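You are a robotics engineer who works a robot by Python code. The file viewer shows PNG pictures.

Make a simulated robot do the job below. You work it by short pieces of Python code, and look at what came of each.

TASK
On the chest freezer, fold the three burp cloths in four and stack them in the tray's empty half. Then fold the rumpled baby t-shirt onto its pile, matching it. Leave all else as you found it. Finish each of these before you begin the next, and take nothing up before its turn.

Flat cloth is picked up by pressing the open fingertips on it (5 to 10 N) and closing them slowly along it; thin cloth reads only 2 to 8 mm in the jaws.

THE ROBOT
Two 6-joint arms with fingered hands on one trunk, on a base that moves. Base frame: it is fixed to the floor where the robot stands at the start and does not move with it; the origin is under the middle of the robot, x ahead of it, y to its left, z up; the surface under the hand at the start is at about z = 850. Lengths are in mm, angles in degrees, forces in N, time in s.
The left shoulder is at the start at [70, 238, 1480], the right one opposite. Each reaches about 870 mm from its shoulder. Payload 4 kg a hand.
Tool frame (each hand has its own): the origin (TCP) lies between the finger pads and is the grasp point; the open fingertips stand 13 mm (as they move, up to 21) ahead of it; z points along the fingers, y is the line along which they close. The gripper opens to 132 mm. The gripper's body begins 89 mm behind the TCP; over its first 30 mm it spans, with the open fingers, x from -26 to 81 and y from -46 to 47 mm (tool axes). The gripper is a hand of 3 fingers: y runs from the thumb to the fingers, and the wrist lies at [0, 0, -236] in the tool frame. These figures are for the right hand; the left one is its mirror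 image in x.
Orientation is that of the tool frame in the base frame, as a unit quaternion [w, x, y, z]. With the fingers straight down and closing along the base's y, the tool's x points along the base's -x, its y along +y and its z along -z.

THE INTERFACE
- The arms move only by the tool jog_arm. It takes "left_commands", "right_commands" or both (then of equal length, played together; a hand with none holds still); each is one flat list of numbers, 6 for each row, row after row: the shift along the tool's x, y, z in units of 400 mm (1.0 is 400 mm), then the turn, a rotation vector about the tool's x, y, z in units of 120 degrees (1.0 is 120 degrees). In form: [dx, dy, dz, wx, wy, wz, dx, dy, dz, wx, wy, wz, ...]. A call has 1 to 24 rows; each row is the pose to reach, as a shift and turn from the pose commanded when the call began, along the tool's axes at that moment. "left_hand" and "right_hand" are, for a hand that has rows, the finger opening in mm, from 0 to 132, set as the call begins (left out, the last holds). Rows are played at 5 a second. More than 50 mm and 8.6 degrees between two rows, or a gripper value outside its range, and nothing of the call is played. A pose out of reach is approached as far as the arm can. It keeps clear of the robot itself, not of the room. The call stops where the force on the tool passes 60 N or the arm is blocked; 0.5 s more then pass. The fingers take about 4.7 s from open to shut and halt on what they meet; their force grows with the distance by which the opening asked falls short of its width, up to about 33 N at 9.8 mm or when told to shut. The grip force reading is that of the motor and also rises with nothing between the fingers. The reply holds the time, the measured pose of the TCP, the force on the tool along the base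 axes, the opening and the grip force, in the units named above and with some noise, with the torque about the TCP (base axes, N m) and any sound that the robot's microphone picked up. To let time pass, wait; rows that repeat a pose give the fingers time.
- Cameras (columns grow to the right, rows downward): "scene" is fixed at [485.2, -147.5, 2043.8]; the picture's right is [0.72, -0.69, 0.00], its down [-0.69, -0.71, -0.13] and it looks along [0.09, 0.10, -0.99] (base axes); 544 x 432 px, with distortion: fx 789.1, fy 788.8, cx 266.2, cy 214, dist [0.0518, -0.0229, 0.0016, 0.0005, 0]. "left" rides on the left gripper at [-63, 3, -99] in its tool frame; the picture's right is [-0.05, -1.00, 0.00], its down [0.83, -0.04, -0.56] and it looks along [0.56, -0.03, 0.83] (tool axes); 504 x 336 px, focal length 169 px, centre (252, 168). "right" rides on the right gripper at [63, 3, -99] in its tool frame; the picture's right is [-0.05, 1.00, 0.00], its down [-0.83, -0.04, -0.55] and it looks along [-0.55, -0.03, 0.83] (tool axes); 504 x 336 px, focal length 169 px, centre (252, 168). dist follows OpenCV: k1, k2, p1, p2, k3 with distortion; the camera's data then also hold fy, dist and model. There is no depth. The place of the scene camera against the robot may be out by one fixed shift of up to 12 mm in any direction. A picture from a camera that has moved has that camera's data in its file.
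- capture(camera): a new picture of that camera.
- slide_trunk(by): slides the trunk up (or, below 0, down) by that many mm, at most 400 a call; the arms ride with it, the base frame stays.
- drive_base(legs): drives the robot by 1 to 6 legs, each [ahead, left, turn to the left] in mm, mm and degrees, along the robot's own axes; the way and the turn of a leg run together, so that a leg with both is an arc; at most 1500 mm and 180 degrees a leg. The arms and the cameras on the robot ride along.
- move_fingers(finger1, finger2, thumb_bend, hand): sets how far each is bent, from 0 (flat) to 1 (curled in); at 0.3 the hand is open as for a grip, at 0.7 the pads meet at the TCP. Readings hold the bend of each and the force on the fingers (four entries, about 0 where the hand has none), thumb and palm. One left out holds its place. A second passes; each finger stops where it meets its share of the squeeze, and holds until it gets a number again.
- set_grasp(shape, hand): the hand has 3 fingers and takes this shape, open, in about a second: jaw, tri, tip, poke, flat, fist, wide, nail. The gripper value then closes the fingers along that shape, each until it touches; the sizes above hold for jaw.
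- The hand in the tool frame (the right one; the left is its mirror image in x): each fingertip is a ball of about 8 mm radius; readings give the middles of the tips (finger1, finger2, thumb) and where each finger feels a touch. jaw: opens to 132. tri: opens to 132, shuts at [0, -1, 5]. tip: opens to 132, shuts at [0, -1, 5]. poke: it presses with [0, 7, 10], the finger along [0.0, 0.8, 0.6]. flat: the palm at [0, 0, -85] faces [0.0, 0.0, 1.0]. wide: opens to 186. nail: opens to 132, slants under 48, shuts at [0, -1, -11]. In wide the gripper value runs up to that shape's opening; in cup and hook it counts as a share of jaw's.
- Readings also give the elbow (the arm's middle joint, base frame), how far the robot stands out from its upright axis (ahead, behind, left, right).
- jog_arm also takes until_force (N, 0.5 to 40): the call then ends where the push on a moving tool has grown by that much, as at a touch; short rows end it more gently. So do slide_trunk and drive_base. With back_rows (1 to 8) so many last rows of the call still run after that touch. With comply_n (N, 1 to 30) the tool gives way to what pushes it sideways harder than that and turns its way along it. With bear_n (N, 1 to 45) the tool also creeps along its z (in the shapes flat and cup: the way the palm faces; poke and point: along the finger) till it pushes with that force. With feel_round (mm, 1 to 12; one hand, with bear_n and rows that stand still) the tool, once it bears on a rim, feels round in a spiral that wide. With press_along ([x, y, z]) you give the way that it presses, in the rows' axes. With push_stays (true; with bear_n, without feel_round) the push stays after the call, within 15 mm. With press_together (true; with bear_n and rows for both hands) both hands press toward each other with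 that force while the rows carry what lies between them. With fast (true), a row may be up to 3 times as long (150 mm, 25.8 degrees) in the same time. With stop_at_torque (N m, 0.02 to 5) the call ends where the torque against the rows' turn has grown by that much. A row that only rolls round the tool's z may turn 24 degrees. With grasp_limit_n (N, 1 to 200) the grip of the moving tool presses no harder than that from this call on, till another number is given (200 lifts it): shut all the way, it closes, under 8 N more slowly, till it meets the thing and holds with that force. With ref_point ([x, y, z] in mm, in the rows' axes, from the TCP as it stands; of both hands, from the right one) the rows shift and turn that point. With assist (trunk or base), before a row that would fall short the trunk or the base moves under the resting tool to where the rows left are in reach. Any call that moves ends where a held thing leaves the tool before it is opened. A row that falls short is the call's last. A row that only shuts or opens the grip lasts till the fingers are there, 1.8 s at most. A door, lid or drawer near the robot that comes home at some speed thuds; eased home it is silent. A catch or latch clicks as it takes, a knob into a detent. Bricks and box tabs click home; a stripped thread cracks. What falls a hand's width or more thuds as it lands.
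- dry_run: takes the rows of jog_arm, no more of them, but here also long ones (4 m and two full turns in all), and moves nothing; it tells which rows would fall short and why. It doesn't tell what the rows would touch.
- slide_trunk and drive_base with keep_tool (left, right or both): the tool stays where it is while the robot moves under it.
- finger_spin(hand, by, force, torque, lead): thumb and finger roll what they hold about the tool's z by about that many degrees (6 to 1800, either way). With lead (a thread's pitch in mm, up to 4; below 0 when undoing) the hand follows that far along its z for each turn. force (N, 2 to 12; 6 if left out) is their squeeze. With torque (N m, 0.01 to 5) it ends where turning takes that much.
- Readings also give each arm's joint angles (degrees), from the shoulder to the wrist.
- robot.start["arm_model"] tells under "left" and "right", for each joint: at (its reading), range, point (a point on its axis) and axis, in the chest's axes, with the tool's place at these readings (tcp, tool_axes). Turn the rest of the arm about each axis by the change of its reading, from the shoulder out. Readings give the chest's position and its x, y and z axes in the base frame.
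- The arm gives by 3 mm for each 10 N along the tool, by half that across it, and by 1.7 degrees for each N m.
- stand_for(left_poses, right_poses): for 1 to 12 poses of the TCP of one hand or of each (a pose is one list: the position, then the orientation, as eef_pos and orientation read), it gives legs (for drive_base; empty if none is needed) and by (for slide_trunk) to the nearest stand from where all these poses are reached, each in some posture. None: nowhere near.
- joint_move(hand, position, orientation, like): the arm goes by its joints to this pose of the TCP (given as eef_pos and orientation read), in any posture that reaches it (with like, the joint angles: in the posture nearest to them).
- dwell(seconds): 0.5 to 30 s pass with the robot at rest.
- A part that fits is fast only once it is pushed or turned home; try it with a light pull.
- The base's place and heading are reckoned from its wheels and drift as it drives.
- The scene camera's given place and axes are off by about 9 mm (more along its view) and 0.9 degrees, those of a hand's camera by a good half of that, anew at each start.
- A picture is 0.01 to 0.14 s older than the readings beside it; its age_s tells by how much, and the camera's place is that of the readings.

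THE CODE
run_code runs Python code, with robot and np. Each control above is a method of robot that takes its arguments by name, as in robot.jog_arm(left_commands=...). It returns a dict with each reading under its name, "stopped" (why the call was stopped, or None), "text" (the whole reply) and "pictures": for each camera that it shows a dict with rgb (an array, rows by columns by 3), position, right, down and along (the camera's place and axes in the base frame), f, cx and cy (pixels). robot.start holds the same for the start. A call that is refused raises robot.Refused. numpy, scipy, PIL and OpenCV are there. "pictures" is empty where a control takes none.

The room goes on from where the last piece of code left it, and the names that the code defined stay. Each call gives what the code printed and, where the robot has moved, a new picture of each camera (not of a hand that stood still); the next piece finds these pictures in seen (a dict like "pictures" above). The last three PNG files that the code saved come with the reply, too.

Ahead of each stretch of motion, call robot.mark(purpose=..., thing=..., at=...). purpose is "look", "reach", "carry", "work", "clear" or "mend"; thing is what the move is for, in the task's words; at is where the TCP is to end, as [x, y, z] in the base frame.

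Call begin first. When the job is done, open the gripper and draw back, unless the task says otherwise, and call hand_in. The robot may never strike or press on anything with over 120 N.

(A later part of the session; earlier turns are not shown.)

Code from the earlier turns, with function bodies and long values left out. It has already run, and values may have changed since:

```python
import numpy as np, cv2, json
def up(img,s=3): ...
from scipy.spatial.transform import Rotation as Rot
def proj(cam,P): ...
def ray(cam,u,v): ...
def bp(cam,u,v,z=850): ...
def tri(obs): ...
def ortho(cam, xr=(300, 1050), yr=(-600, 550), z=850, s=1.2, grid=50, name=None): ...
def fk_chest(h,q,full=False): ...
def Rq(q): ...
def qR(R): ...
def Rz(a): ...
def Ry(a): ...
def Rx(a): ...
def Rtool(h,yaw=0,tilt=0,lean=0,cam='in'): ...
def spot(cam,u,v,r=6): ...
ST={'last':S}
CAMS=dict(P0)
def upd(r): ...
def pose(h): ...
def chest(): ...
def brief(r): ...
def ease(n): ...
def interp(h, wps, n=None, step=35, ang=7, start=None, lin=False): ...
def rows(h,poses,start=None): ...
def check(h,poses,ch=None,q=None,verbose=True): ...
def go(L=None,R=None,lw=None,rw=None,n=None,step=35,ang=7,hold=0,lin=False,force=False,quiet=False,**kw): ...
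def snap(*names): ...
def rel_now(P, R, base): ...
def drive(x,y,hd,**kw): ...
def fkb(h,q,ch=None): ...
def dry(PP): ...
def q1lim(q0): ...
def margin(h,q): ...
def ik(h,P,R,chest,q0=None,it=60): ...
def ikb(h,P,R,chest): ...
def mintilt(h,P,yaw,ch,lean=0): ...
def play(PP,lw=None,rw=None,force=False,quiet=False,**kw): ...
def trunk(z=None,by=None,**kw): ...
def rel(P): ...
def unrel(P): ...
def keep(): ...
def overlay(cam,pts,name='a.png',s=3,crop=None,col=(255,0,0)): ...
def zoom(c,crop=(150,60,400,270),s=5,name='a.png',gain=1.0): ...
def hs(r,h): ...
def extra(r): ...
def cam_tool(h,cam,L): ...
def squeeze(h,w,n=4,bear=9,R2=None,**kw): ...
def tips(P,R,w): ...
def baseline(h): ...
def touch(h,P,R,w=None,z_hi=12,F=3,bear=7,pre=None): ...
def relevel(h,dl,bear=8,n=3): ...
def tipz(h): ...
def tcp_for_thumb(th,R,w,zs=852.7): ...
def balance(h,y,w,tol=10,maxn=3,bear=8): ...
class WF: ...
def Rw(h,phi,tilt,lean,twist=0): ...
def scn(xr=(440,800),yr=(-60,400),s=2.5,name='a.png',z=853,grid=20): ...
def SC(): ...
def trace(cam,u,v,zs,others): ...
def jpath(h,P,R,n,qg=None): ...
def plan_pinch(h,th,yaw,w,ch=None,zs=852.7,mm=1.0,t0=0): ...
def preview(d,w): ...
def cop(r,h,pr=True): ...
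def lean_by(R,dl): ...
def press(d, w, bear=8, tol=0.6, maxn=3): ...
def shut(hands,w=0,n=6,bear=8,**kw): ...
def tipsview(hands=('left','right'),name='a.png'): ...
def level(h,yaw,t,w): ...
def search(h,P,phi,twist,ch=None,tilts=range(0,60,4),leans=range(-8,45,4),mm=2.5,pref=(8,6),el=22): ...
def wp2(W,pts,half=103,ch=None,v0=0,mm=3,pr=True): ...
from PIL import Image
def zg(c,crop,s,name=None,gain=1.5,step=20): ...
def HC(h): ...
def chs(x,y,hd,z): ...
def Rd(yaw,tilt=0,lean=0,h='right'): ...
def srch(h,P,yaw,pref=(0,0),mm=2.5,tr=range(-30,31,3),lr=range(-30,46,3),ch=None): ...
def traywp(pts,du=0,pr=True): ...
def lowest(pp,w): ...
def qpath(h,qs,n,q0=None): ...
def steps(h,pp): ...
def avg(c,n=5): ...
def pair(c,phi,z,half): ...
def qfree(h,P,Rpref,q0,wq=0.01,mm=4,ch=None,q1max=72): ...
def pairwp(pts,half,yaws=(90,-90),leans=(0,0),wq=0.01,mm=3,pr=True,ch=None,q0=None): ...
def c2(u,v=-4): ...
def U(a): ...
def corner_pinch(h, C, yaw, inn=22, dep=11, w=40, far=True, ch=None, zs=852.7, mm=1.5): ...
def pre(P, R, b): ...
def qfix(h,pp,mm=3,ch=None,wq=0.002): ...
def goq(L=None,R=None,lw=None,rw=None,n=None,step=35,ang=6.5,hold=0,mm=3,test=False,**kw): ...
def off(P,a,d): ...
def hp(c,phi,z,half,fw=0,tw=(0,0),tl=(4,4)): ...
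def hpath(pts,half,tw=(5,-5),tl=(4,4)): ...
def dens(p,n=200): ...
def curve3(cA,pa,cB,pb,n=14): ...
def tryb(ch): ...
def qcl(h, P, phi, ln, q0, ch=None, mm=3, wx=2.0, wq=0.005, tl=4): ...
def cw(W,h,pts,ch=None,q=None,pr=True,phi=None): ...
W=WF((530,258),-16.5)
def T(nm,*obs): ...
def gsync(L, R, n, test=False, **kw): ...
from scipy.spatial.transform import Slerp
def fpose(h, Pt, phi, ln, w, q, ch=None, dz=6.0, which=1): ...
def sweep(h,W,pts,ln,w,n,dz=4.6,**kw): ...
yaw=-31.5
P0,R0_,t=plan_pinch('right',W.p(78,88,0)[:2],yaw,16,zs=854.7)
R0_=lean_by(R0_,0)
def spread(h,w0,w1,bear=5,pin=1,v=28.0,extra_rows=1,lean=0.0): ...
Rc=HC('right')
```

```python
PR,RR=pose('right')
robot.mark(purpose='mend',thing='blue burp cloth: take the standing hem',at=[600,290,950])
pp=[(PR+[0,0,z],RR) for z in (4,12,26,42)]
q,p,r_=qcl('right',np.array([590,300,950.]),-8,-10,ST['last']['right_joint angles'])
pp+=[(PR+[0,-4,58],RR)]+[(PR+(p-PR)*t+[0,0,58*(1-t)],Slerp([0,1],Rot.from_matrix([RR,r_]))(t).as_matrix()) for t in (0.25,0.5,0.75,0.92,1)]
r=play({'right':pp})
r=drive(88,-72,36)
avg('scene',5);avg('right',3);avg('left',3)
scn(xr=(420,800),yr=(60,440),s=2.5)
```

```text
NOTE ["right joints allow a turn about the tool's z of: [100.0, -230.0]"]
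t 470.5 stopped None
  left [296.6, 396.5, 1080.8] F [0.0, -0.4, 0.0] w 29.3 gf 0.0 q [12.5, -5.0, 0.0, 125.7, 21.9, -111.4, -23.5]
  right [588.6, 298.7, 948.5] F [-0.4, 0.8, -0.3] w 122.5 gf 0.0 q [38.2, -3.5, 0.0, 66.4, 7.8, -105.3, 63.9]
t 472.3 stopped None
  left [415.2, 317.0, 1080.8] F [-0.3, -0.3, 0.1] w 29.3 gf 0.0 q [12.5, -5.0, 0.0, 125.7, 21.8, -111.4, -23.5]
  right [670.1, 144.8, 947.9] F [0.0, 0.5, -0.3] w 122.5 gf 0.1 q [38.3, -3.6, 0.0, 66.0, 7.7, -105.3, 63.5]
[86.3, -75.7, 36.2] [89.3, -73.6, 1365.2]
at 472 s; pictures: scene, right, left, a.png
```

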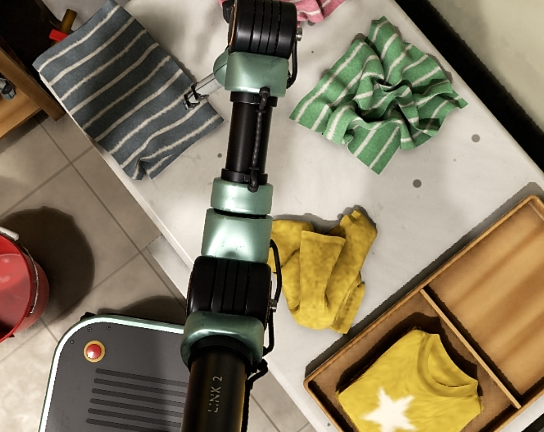

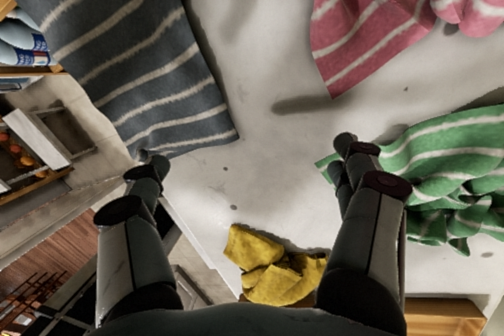

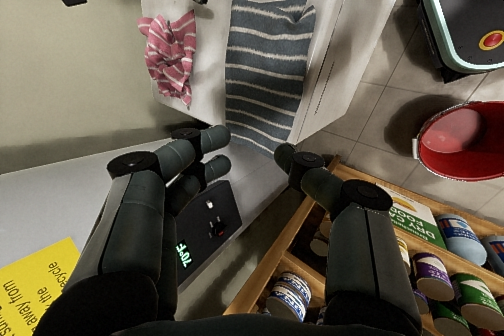

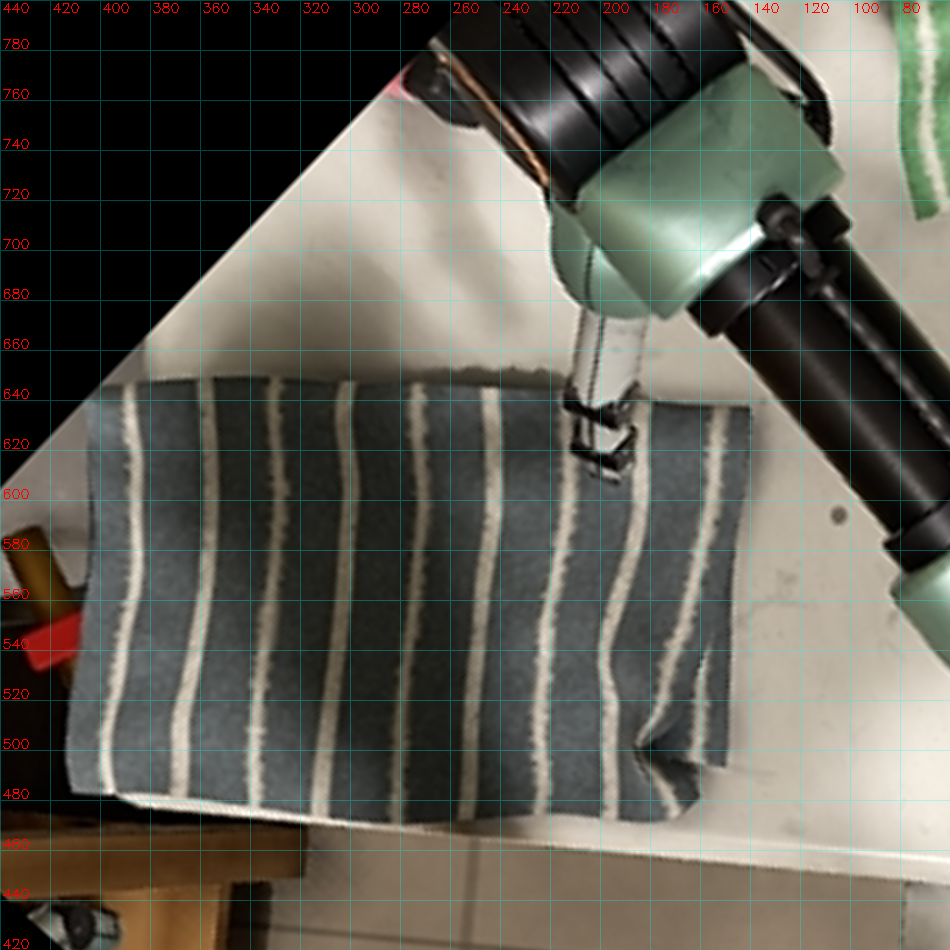

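```python
robot.mark(purpose='reach',thing='blue burp cloth: top hem',at=[487,281,890])
r=drive(88,-72,54)
yaw=87;w=36
c=np.array([488,281.])
o=plan_pinch('right',c-U(yaw)[:2]*(w/2+8.5),yaw,w,zs=852.7); P0,R0_,t=o; print(P0,t,ikb('right',P0,R0_,chest()))
print(pose('right')[0],ST['last']['right_joint angles'])
PP=goq(None,[(P0+[0,0,32],R0_)],test=True); print(lowest(PP['right'],122),len(PP['right']))
```

```text
t 473.9 stopped None
  left [281.1, 402.8, 1080.7] F [-0.2, -0.3, -0.1] w 29.3 gf 0.0 q [12.5, -5.0, 0.0, 125.7, 21.9, -111.4, -23.5]
  right [576.6, 317.4, 947.8] F [-0.2, 0.7, -0.3] w 122.5 gf 0.1 q [38.3, -3.6, 0.0, 66.0, 7.6, -105.3, 63.5]
[89.1, -73.1, 54.1] [91.2, -69.0, 1365.2]
[488.98238513 280.79285817 867.66803827] 14 (2.464596487427041, array([  24.3875809 ,   -8.76392616,    0.        ,   71.84250662,
          5.33174738, -101.69892117,  -28.27263617]))
[576.6 317.4 947.8] [38.3, -3.6, 0.0, 66.0, 7.6, -105.3, 63.5]
right dev max 2 end 2 (np.float64(8.3), np.float64(7.2))
885.3135065713644 16
at 474 s; pictures: scene, right, left
```

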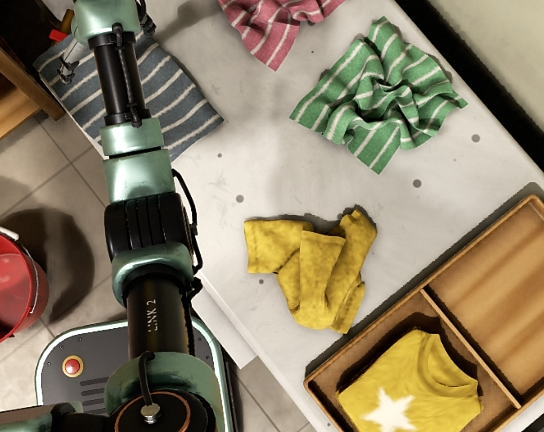

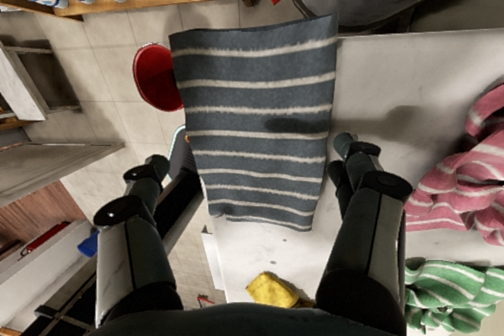

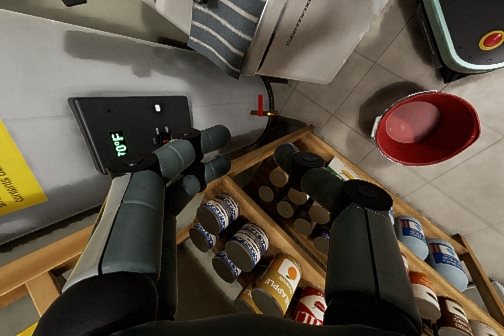

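```python
avg('right',8);Rc=HC('right')
im=ortho(Rc,xr=(440,680),yr=(120,440),z=854,s=3,grid=20); im=(255*(im/255.)**(1/1.6)).astype(np.uint8); Image.fromarray(im).save('a.png')
```

```text
at 474 s; pictures: a.png
```

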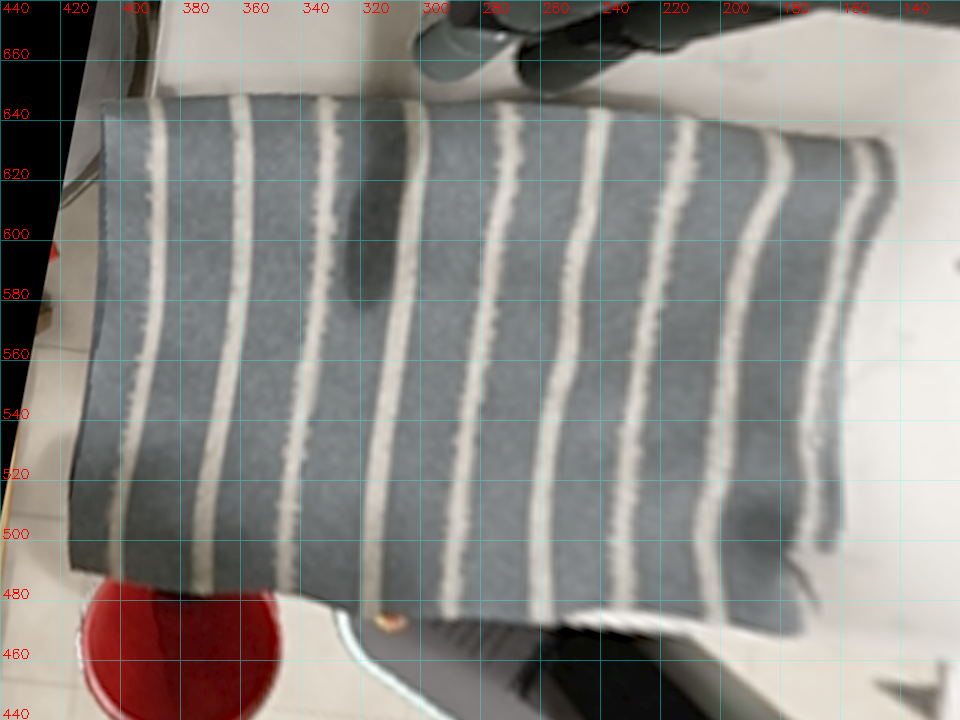

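```python
yaw=85;w=36
c=np.array([489,288.])
o=plan_pinch('right',c-U(yaw)[:2]*(w/2+8.5),yaw,w,zs=852.7); P0,R0_,t=o; print(P0,t,tips(P0,R0_,w).round())
r=goq(None,[(P0+[4,0,30],R0_)],rw=w)
avg('right',3)
preview({'right':(P0,R0_)},w+6)
```

```text
[489.97455754 287.75869961 867.66803827] 14 [[480. 315. 866.]
 [502. 314. 861.]
 [487. 262. 863.]]
NOTE ["right joints allow a turn about the tool's z of: [190.0, -140.0]"]
t 477.4 stopped None
  left [280.4, 403.2, 1080.7] F [0.1, -0.3, -0.4] w 29.3 gf 0.0 q [12.6, -5.0, 0.0, 125.6, 21.8, -111.4, -23.6]
  right [493.2, 288.0, 898.1] F [-0.2, 0.7, 0.0] w 37.2 gf 0.1 q [25.6, -9.2, 0.0, 76.1, 5.2, -106.2, -26.0]
at 477 s; pictures: scene, right, a.png
```

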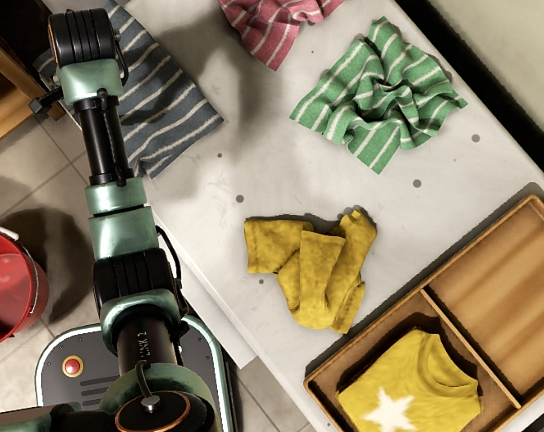

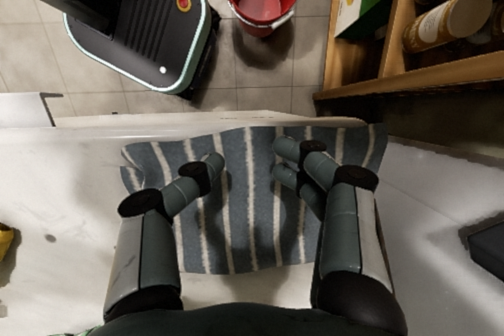

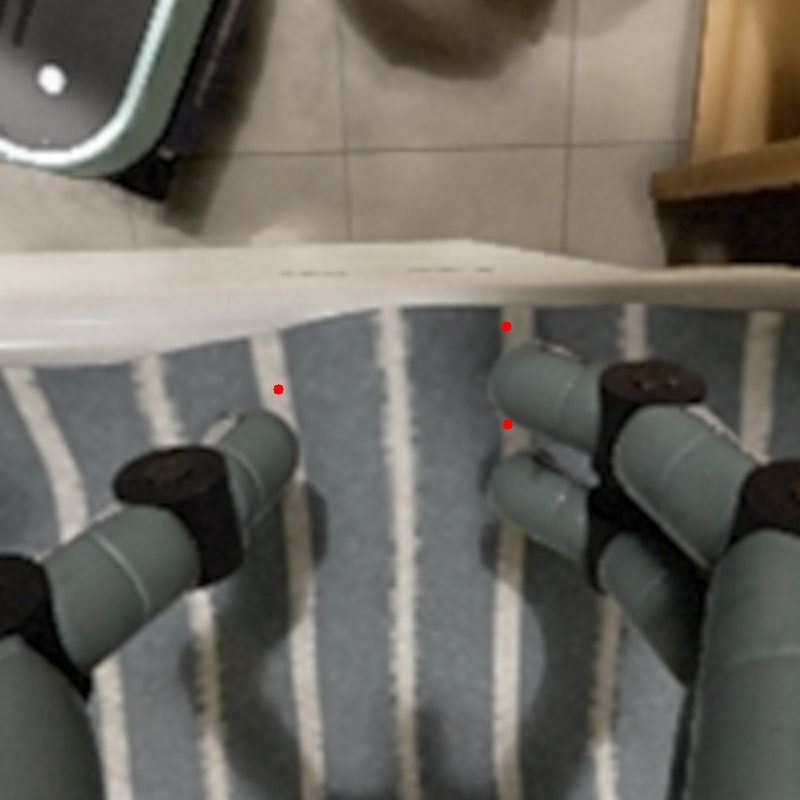

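```python
robot.mark(purpose='mend',thing='blue burp cloth: pinch the top hem',at=[490,288,867])
ys=press({'right':(P0,R0_)},w,bear=7,maxn=2)
shut(['right'],14,4,bear=7,grasp_limit_n=15); shut(['right'],0,4,bear=4)
avg('right',3)
Image.fromarray(zg(CAMS['right'],(100,90,400,290),3.4,None,1.7)).save('a.png')
```

```text
right cop 18.4 Fz -5.9 z 866.4 lean 2.6 w 30.8 ff [0.0, 1.8, 0.0, 0.0, 0.1, 0.0]
   right cop 8.1 Fz -6.6 z 866.8 lean 3.3 w 29.1 ff [0.0, 1.1, 0.0, 0.1, 0.7, 0.1]
[] 481.7
right [489.0, 289.5, 865.3] F [-0.2, 1.5, 8.7] w 10.1 gf 2.6 ff [0.1, 2.2, 0.0, 0.0, 0.0, 0.0] tips [[12.3, 9.1, 4.3], [-11.1, 7.8, 1.5], [0.2, -9.2, 1.4]] touch [None, [-15.7, 4.7, 11.8], None]
[] 483.3
right [489.2, 288.8, 865.9] F [-0.2, 0.1, 5.9] w 5.7 gf 15.2 ff [0.1, 0.4, 0.0, 0.1, 0.2, 0.0] tips [[11.7, 6.3, 3.3], [-11.4, 6.4, 2.7], [0.1, -4.7, 0.6]] touch [None, [-16.3, 3.1, 12.4], None]
at 483 s; pictures: scene, right, a.png
```

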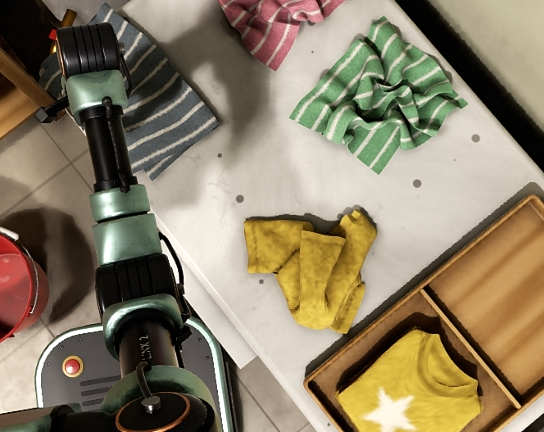

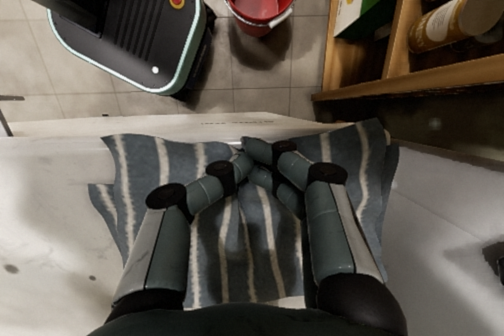

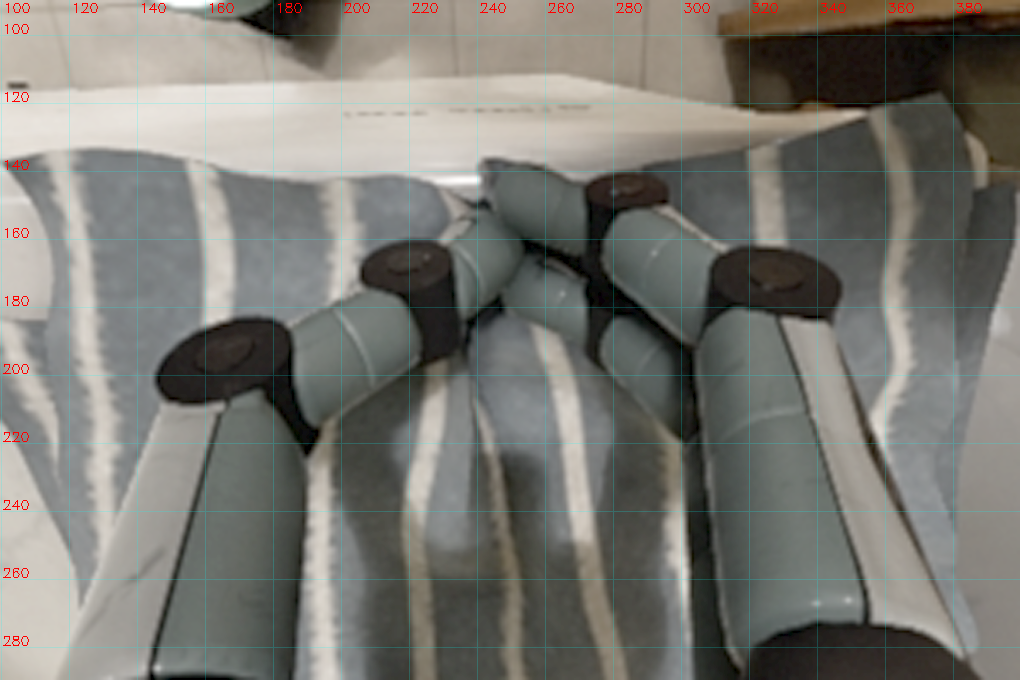

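```python
Rc=HC('right')
for nm,p in [('bot R',(89,184)),('top R',(100,137)),('top L',(377,117)),('bot L',(398,144))]: print(nm,bp(Rc,*p,854).round())
P,R_=pose('right')
pp=[(P+np.array(d,float),R_) for d in [(0,0,4),(1,0,11),(3,0,20),(6,0,29),(11,-1,37),(17,-1,42),(23,-2,44),(28,-2,42),(31,-3,38)]]
pp,dev=qfix('right',pp); print(dev)
robot.mark(purpose='mend',thing='blue burp cloth: ease the top layer back',at=[520,286,903])
r=play({'right':pp})
avg('right',3);avg('scene',3)
Image.fromarray(zg(CAMS['right'],(90,90,410,320),3.2,None,1.7)).save('a.png')
```

```text
bot R [489. 165. 854.]
top R [456. 188. 854.]
top L [472. 385. 854.]
bot L [495. 403. 854.]
[0, 0, 0, 0, 0, 0, 0, 0, 0]
NOTE ["right joints allow a turn about the tool's z of: [190.0, -140.0]", 'stopped in row 5 (right hand): the held thing left the tool; the commanded pose is now the measured one']
t 484.6 stopped stopped in row 5 (right hand): the held thing left the tool; the commanded pose is now the measured one
  left [280.6, 403.2, 1080.8] F [-0.1, -0.3, 0.0] w 29.3 gf 0.0 q [12.6, -5.0, 0.0, 125.6, 21.8, -111.4, -23.5]
  right [496.5, 288.2, 895.6] F [-0.4, 0.6, -0.5] w 0.0 gf 15.2 q [25.3, -8.5, 0.0, 76.1, 6.5, -105.3, -25.7]
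at 485 s; pictures: scene, right, a.png
```

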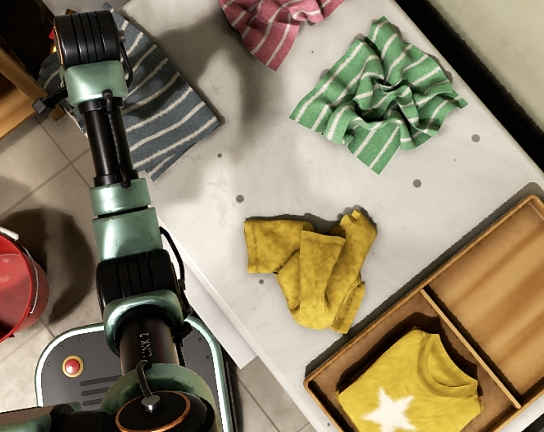

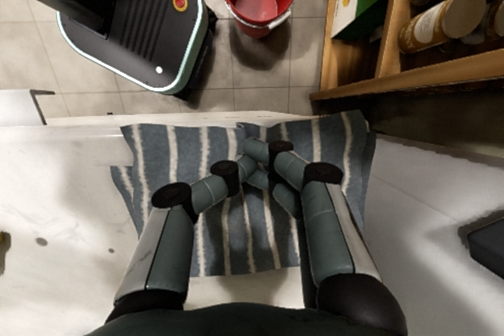

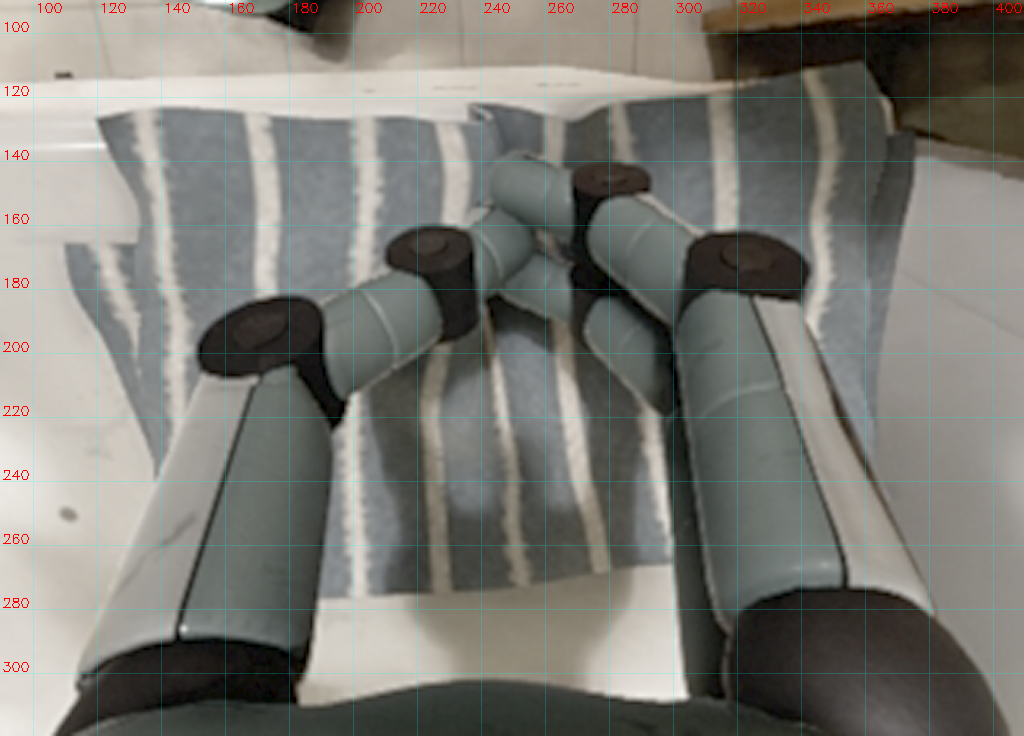

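```python
yaw=87;w=50
c=np.array([580,222.])
P0,R0_,t=plan_pinch('right',c-U(yaw)[:2]*(w/2+8.5),yaw,w,zs=854.7); print(P0,t)
P,R_=pose('right')
robot.mark(purpose='mend',thing='blue burp cloth: slide it to the middle of the lid',at=[630,112,868])
r=goq(None,[(P+[20,-12,10],R_),(P0+[0,0,14],R0_)],rw=w)
ys=press({'right':(P0,R0_)},w,bear=6,maxn=1)
P,R_=pose('right')
n=12
pp=[(P+np.array([52,-112,0.])*t,Rz(10*t)@R_) for t in ease(n)]
print([round(ikb('right',*x,chest())[0],1) for x in pp[::3]+pp[-1:]])
r=play({'right':pp},bear_n=6)
avg('scene',4);avg('right',2)
scn(xr=(420,800),yr=(-20,400),s=2.3)
```

```text
[580.00300735 222.05738373 868.39942077] 0
NOTE ["right joints allow a turn about the tool's z of: [200.0, -140.0]"]
t 486.1 stopped None
  left [280.6, 403.2, 1080.6] F [-0.1, -0.2, 0.3] w 29.3 gf 0.1 q [12.6, -5.0, 0.0, 125.6, 21.8, -111.4, -23.6]
  right [580.4, 221.5, 882.1] F [-0.1, 0.1, 0.1] w 50.2 gf 0.1 q [21.1, -2.0, 0.0, 82.1, -2.6, -103.9, -32.8]
   right cop 46.3 Fz -5.3 z 866.1 lean -0.2 w 50.5 ff [0.0, 0.0, 0.1, 0.0, 0.0, 0.1]
   right cop 31.5 Fz -5.9 z 865.8 lean 0.8 w 50.0 ff [0.1, 0.0, 0.0, 0.0, 0.1, 0.0]
[9.2, 13.0, 13.8, 14.1, 14.4]
NOTE ["right joints allow a turn about the tool's z of: [210.0, -130.0]"]
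t 491.3 stopped None
  left [280.4, 402.8, 1080.9] F [0.1, -0.4, 0.3] w 29.3 gf 0.1 q [12.6, -5.0, 0.0, 125.4, 21.9, -111.3, -23.6]
  right [631.3, 112.1, 865.8] F [-0.5, 2.1, 5.8] w 50.0 gf 0.0 q [8.9, 16.7, 0.0, 93.0, 17.3, -100.7, -41.8]
at 491 s; pictures: scene, right, a.png
```

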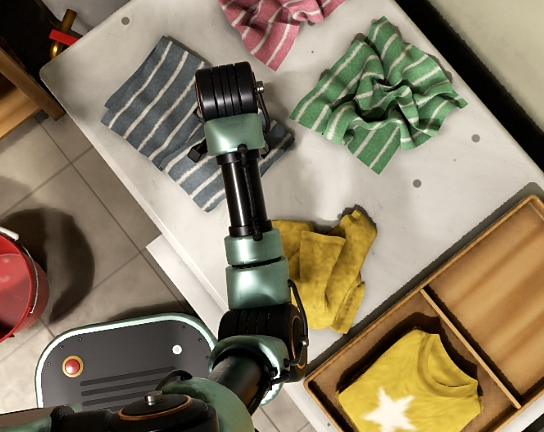

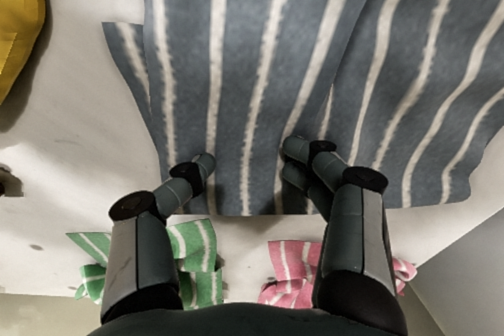

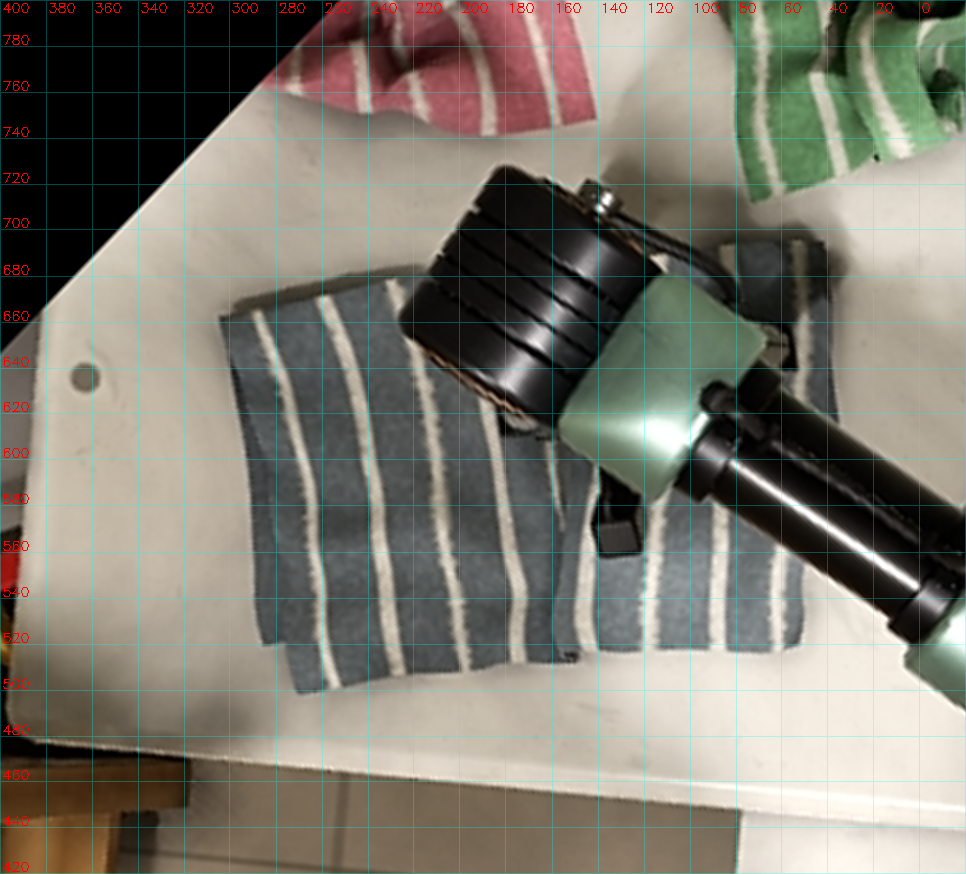

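```python
P,R_=pose('right')
robot.mark(purpose='mend',thing='blue burp cloth: smooth out the pleat',at=[520,160,900])
# rise, and come round so that the base turn leaves the hand over the right corner
b0=ST['last']['robot x, y, heading']
ch=chs(88,-72,27,1365); W=WF((511,162),4)
q,p,rr=qcl('right',np.array([520,68,915.]),4,-10,[15,-7,0,100,5,-100,30],ch,tl=0); print(q.round(),rr[:,2].round(2))
q2,p2,rl=qcl('left',np.array([500,255,915.]),4,-10,[25,-7,0,80,5,-100,-10],ch,tl=0); print(q2.round(),rl[:,2].round(2))
```

```text
[  14.   -7.    0.   90.   28. -112.   30.] [-0.4   0.39 -0.83]
[  29.  -10.    0.   72.    6. -112.  -18.] [-0.08 -0.3  -0.95]
at 491 s; pictures: none, as the robot has not moved
```

```python
P,R_=pose('right')
r=play({'right':[(P+[0,0,z],R_) for z in (4,14,28,40,45)]})
r=drive(88,-72,29,keep_tool='right')
def tippose(h,Pt,phi,ln,w,q=None,ch=None):
    # pose whose lowest fingertip stands at Pt (centre of the ball)
    q=np.array(ST['last'][h+'_joint angles']) if q is None else q; P=np.array(Pt,float)
    for i in range(3):
        q,p,r_=qcl(h,P,phi,ln,q,ch,tl=0); Tt=tips((0,0,0),r_,w); k=np.argmin(Tt[:,2]); P=np.array(Pt)-Tt[k]
    return P,r_,q,k
PRt,RRt,q,k=tippose('right',(528,68,860.7),4,-12,0); print(PRt.round(),q.round(),k,tips(PRt,RRt,0).round())
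PLt,RLt,q,k=tippose('left',(509,255,860.7),4,-12,0); print(PLt.round(),q.round(),k,tips(PLt,RLt,0).round())
r=goq([(PLt+[0,0,26],RLt)],[(PRt+[0,0,26],RRt)],lw=0,rw=0,grasp_limit_n=15)
avg('scene',4);avg('right',3);avg('left',3)
preview({'left':(PLt,RLt),'right':(PRt,RRt)},6)
```

```text
NOTE ["right joints allow a turn about the tool's z of: [210.0, -130.0]"]
t 492.7 stopped None
  left [281.0, 402.7, 1080.8] F [-0.2, -0.2, 0.5] w 29.3 gf 0.1 q [12.6, -5.0, 0.0, 125.5, 21.8, -111.3, -23.5]
  right [632.3, 111.0, 907.3] F [0.1, 0.2, -0.4] w 50.4 gf 0.1 q [10.5, 18.3, 0.0, 98.4, 19.2, -108.0, -39.9]
t 496.1 stopped None
  left [422.1, 316.8, 1080.7] F [-0.3, -0.1, 0.1] w 29.3 gf 0.0 q [12.6, -5.0, 0.0, 125.6, 21.8, -111.4, -23.6]
  right [631.2, 112.0, 907.4] F [0.1, 0.2, -0.4] w 50.4 gf 0.0 q [25.8, -10.0, 0.0, 78.7, -8.9, -104.5, -59.6]
[84.5, -74.8, 35.4] [90.3, -69.0, 1365.2]
[521.  67. 867.] [  12.   -7.    0.   89.    8. -112. -145.] 2 [[512.  55. 863.]
 [511.  78. 866.]
 [528.  68. 861.]]
[502. 247. 872.] [ 48. -14.   0.  28.  11. -96. -22.] 0 [[509. 255. 861.]
 [510. 234. 871.]
 [493. 245. 870.]]
left dev max 11 end 2 (np.float64(16.5), np.float64(7.4))
right dev max 6 end 6 (np.float64(9.3), np.float64(6.9))
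NOTE ["left joints allow a turn about the tool's z of: [150.0, -190.0]", "right joints allow a turn about the tool's z of: [310.0, -20.0]"]
t 499.9 stopped None
  left [503.0, 247.1, 897.2] F [-0.5, -0.1, 0.2] w 0.0 gf 2.2 q [46.4, -14.6, 0.0, 35.2, 11.9, -103.0, -20.9]
  right [521.3, 66.9, 893.2] F [-0.1, 0.6, -0.4] w 0.0 gf 2.9 q [7.9, -6.7, 0.0, 99.7, 10.3, -112.4, -143.8]
at 500 s; pictures: scene, right, left, a.png
```

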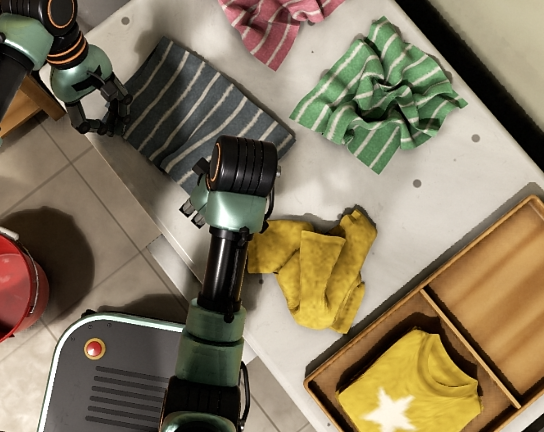

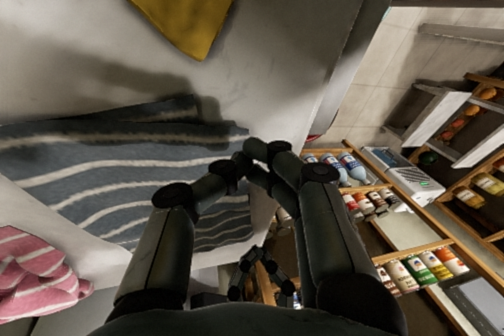

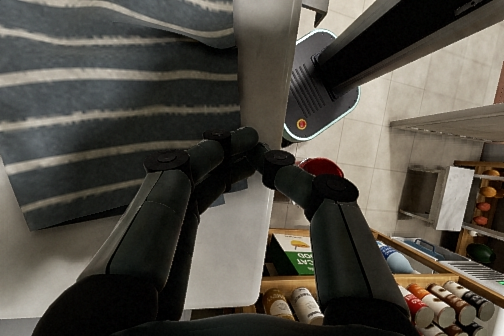

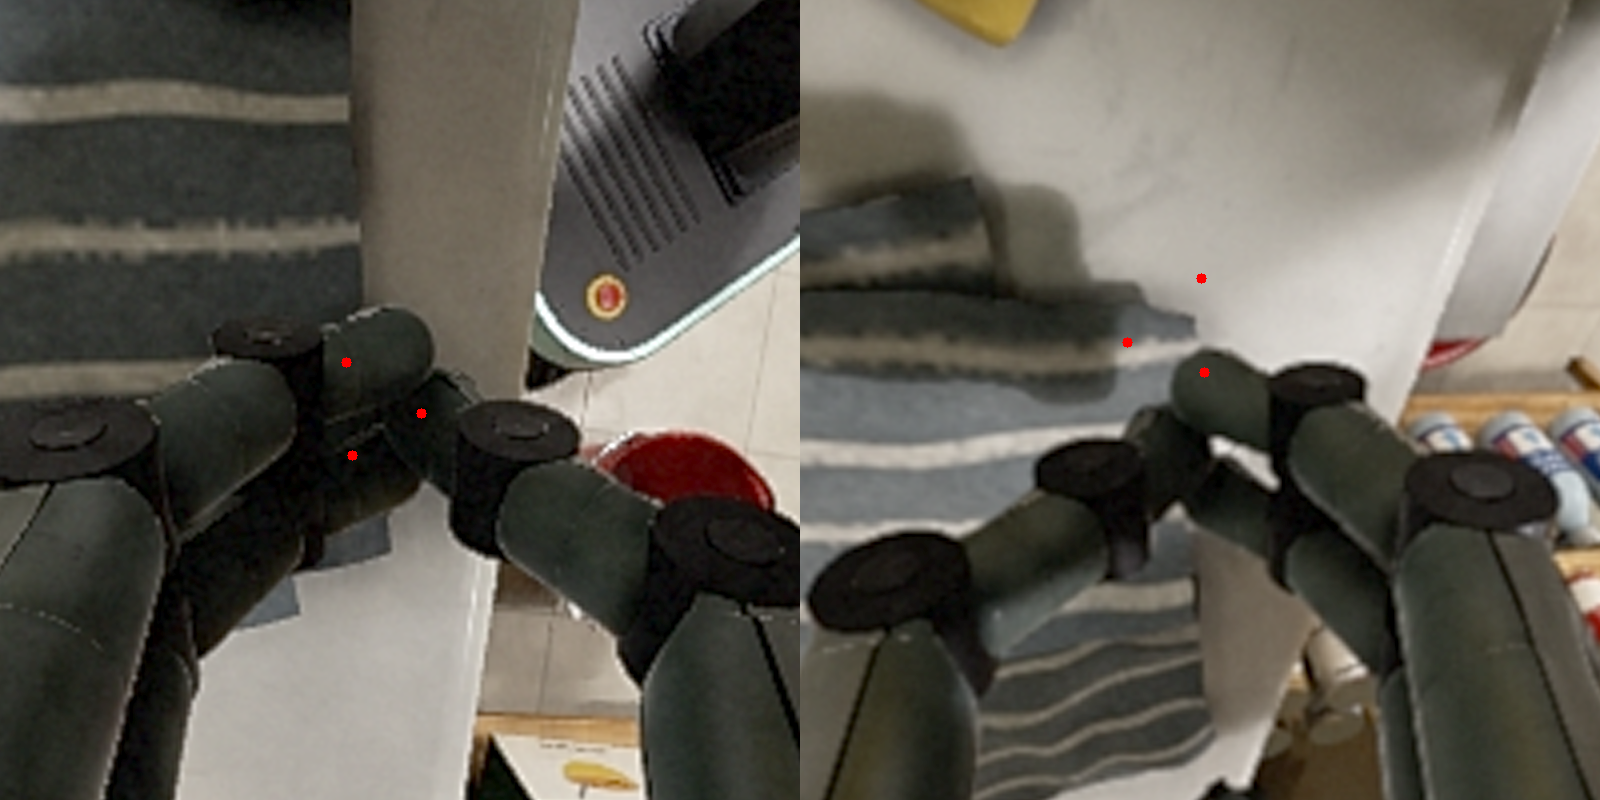

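```python
PLt=PLt+[1,0,0]; PRt=PRt+[-1,2,0]
PP={h:interp(h,[(P+[0,0,0.5],R_)],4)+[(P+[0,0,0.5],R_)]*3 for h,(P,R_) in {'left':(PLt,RLt),'right':(PRt,RRt)}.items()}
r=play(PP,bear_n=3)
PL,RL=pose('left');PR,RR=pose('right')
PP={'left':[(PL+np.array([8,15,0.])*t,RL) for t in ease(8)],'right':[(PR+np.array([14,-25,0.])*t,RR) for t in ease(8)]}
r=play(PP,bear_n=3)
avg('scene',4);avg('right',3);avg('left',3)
scn(xr=(440,740),yr=(-20,340),s=2.7)
```

```text
NOTE ["left joints allow a turn about the tool's z of: [150.0, -190.0]", "right joints allow a turn about the tool's z of: [310.0, -20.0]"]
t 501.7 stopped None
  left [502.5, 244.4, 868.8] F [0.2, -0.7, 3.1] w 0.0 gf 15.0 q [46.4, -14.8, 0.0, 30.4, 10.5, -96.7, -21.6]
  right [519.5, 69.6, 865.1] F [-0.3, 1.2, 2.1] w 0.0 gf 15.2 q [11.5, -7.5, 0.0, 89.5, 7.4, -111.9, -145.6]
NOTE ['left hand out of reach, approached as far as the arm can: row 7 (row 7: the arm is stretched; short by 0.0 mm and 0.0 degrees)', "left joints allow a turn about the tool's z of: [10.0, -10.0]", "right joints allow a turn about the tool's z of: [310.0, -20.0]"]
t 503.6 stopped None
  left [508.7, 256.8, 868.2] F [-0.2, -1.4, 4.6] w 0.0 gf 15.0 q [56.5, -13.5, 0.0, 11.6, 13.2, -87.9, -23.7]
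  right [531.7, 47.5, 864.8] F [-1.0, 1.8, 6.8] w 0.0 gf 14.8 q [11.0, -3.4, 0.0, 90.4, 11.7, -112.3, -145.6]
at 505 s; pictures: scene, right, left, a.png
```

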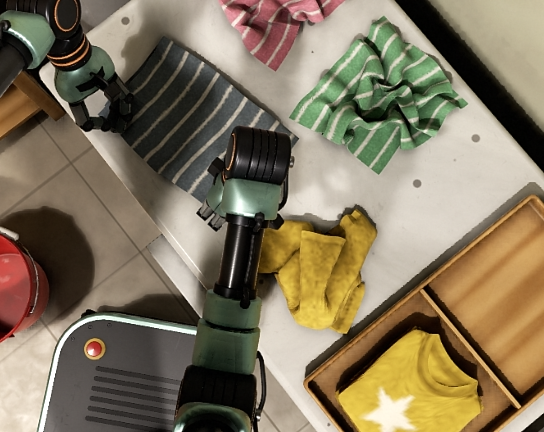

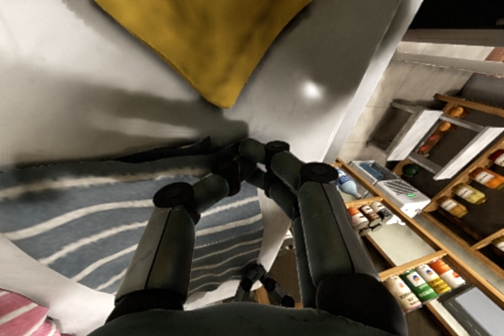

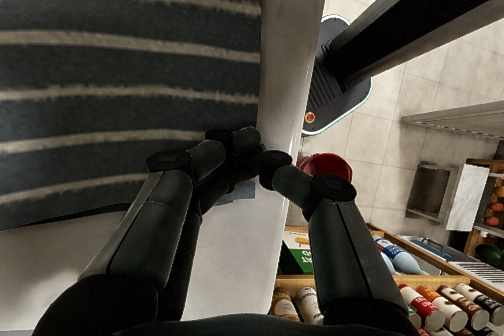

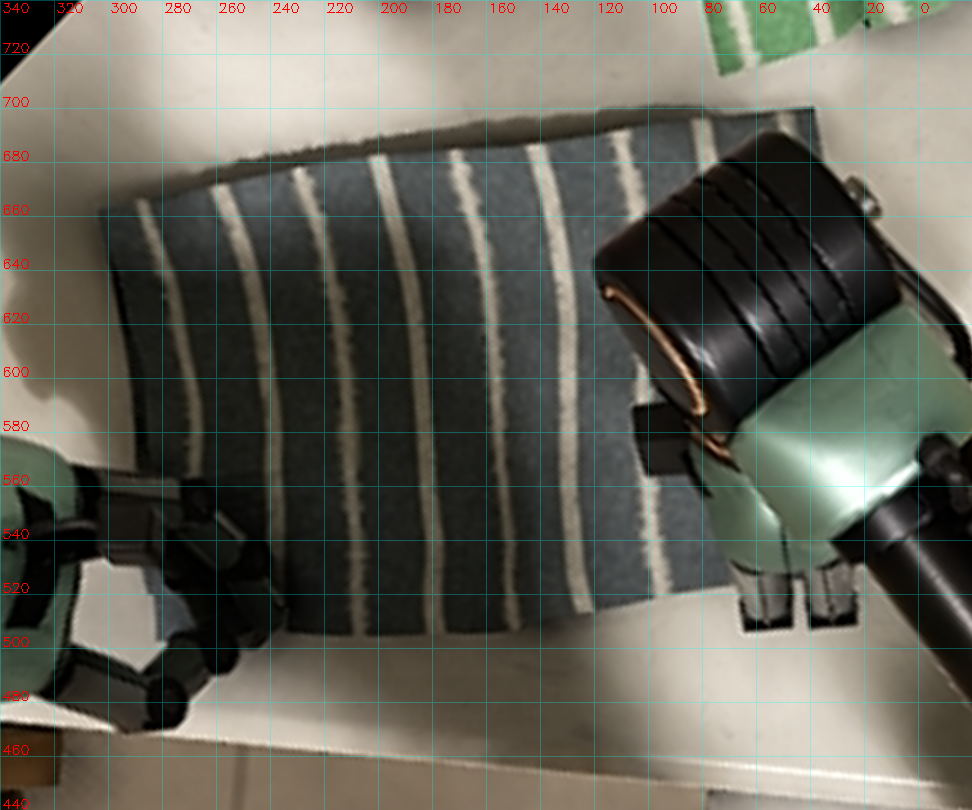

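```python
PL,RL=pose('left');PR,RR=pose('right')
Tt=tips((0,0,0),RL,0); k=np.argmin(Tt[:,2]); tipL=PL+Tt[k]
ppl=[];ppr=[]
for t in ease(7):
    Rn=Ry(-8*min(1,t*1.3))@RL; ppl.append((tipL+np.array([13,1,0.])*t-tips((0,0,0),Rn,0)[k],Rn)); ppr.append((PR+np.array([13,1,0.])*t,RR))
print([ikb('left',*x,chest())[1][3].round() for x in ppl],tips(*ppl[-1],0).round())
r=play({'left':ppl,'right':ppr},bear_n=3,force=True)
avg('scene',4);avg('right',3);avg('left',3)
scn(xr=(440,740),yr=(-20,340),s=2.7)
```

```text
[np.float64(11.0), np.float64(19.0), np.float64(26.0), np.float64(31.0), np.float64(34.0), np.float64(33.0), np.float64(32.0)] [[529. 266. 857.]
 [529. 245. 868.]
 [512. 256. 864.]]
NOTE ['left hand out of reach, approached as far as the arm can: row 2 (row 2: joint 3 at its end (1 is at the shoulder); short by 1.0 mm and 1.0 degrees)', "left joints allow a turn about the tool's z of: [140.0, -190.0]", "right joints allow a turn about the tool's z of: [310.0, -20.0]"]
t 507.8 stopped None
  left [510.4, 257.2, 867.6] F [-1.5, -0.3, 5.6] w 0.0 gf 15.0 q [62.4, -13.3, 0.0, 0.2, 15.2, -81.4, -25.8]
  right [534.1, 46.7, 864.8] F [-1.3, 1.0, 4.8] w 0.0 gf 15.1 q [11.4, -3.1, 0.0, 90.3, 12.0, -112.6, -145.5]
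at 509 s; pictures: scene, a.png
```

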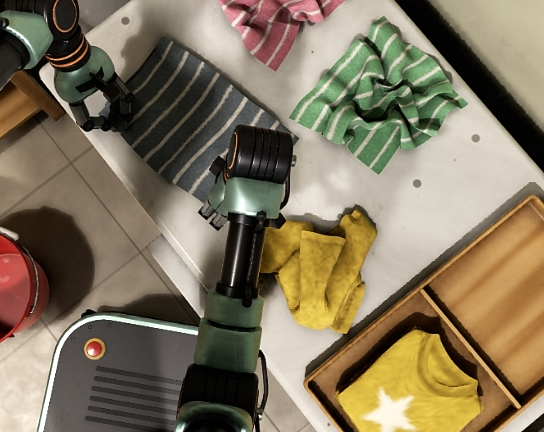

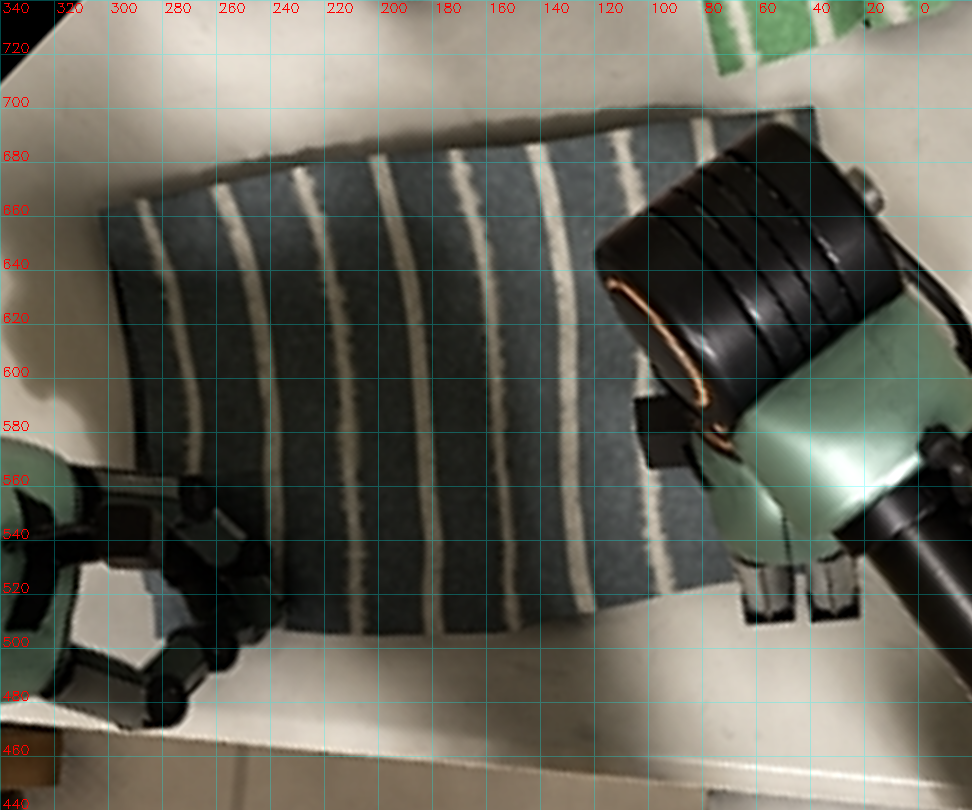

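```python
PL,RL=pose('left');PR,RR=pose('right')
Tt=tips((0,0,0),RL,0); k=np.argmin(Tt[:,2]); tipL=PL+Tt[k]
ppl=[];ppr=[]
for ln,t in [(3,0),(6,0.05),(8,0.2),(9,0.4),(10,0.6),(10,0.8),(10,0.95),(10,1)]:
    Rn=Ry(-ln)@RL; ppl.append((tipL+np.array([12,1,0.])*t-tips((0,0,0),Rn,0)[k],Rn)); ppr.append((PR+np.array([12,1,0.])*t,RR))
print([ikb('left',*x,chest())[1][3].round() for x in ppl],tips(*ppl[-1],0).round())
print(dry({'left':ppl,'right':ppr})['text'][:300])
r=play({'left':ppl,'right':ppr},bear_n=3,force=True)
avg('scene',4);avg('right',3);avg('left',3)
scn(xr=(440,740),yr=(-20,340),s=2.7)
```

```text
[np.float64(30.0), np.float64(38.0), np.float64(42.0), np.float64(42.0), np.float64(43.0), np.float64(42.0), np.float64(41.0), np.float64(40.0)] [[529. 266. 857.]
 [529. 245. 867.]
 [512. 256. 862.]]
left hand would fall short: row 1, 2, 3, 4, 5, 6, 7, 8 (row 1: joint 3 at its end (1 is at the shoulder); short by 2.0 mm and 3.0 degrees; another posture of the arm reaches the last pose; with assist the robot looks for a place from which the rows are in reach)
left fingertips at the last pose, as 
NOTE ['left hand out of reach, approached as far as the arm can: row 1 (row 1: joint 3 at its end (1 is at the shoulder); short by 1.0 mm and 3.0 degrees)', "left joints allow a turn about the tool's z of: [140.0, -190.0]", "right joints allow a turn about the tool's z of: [310.0, -20.0]"]
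t 511.5 stopped None
  left [511.6, 257.6, 867.5] F [-1.1, -1.6, 6.7] w 0.0 gf 15.1 q [62.4, -13.2, 0.0, 0.2, 15.4, -81.1, -26.2]
  right [534.2, 46.6, 864.8] F [-1.0, 1.0, 4.7] w 0.0 gf 15.2 q [11.4, -3.1, 0.0, 90.3, 12.0, -112.6, -145.5]
at 513 s; pictures: scene, a.png
```

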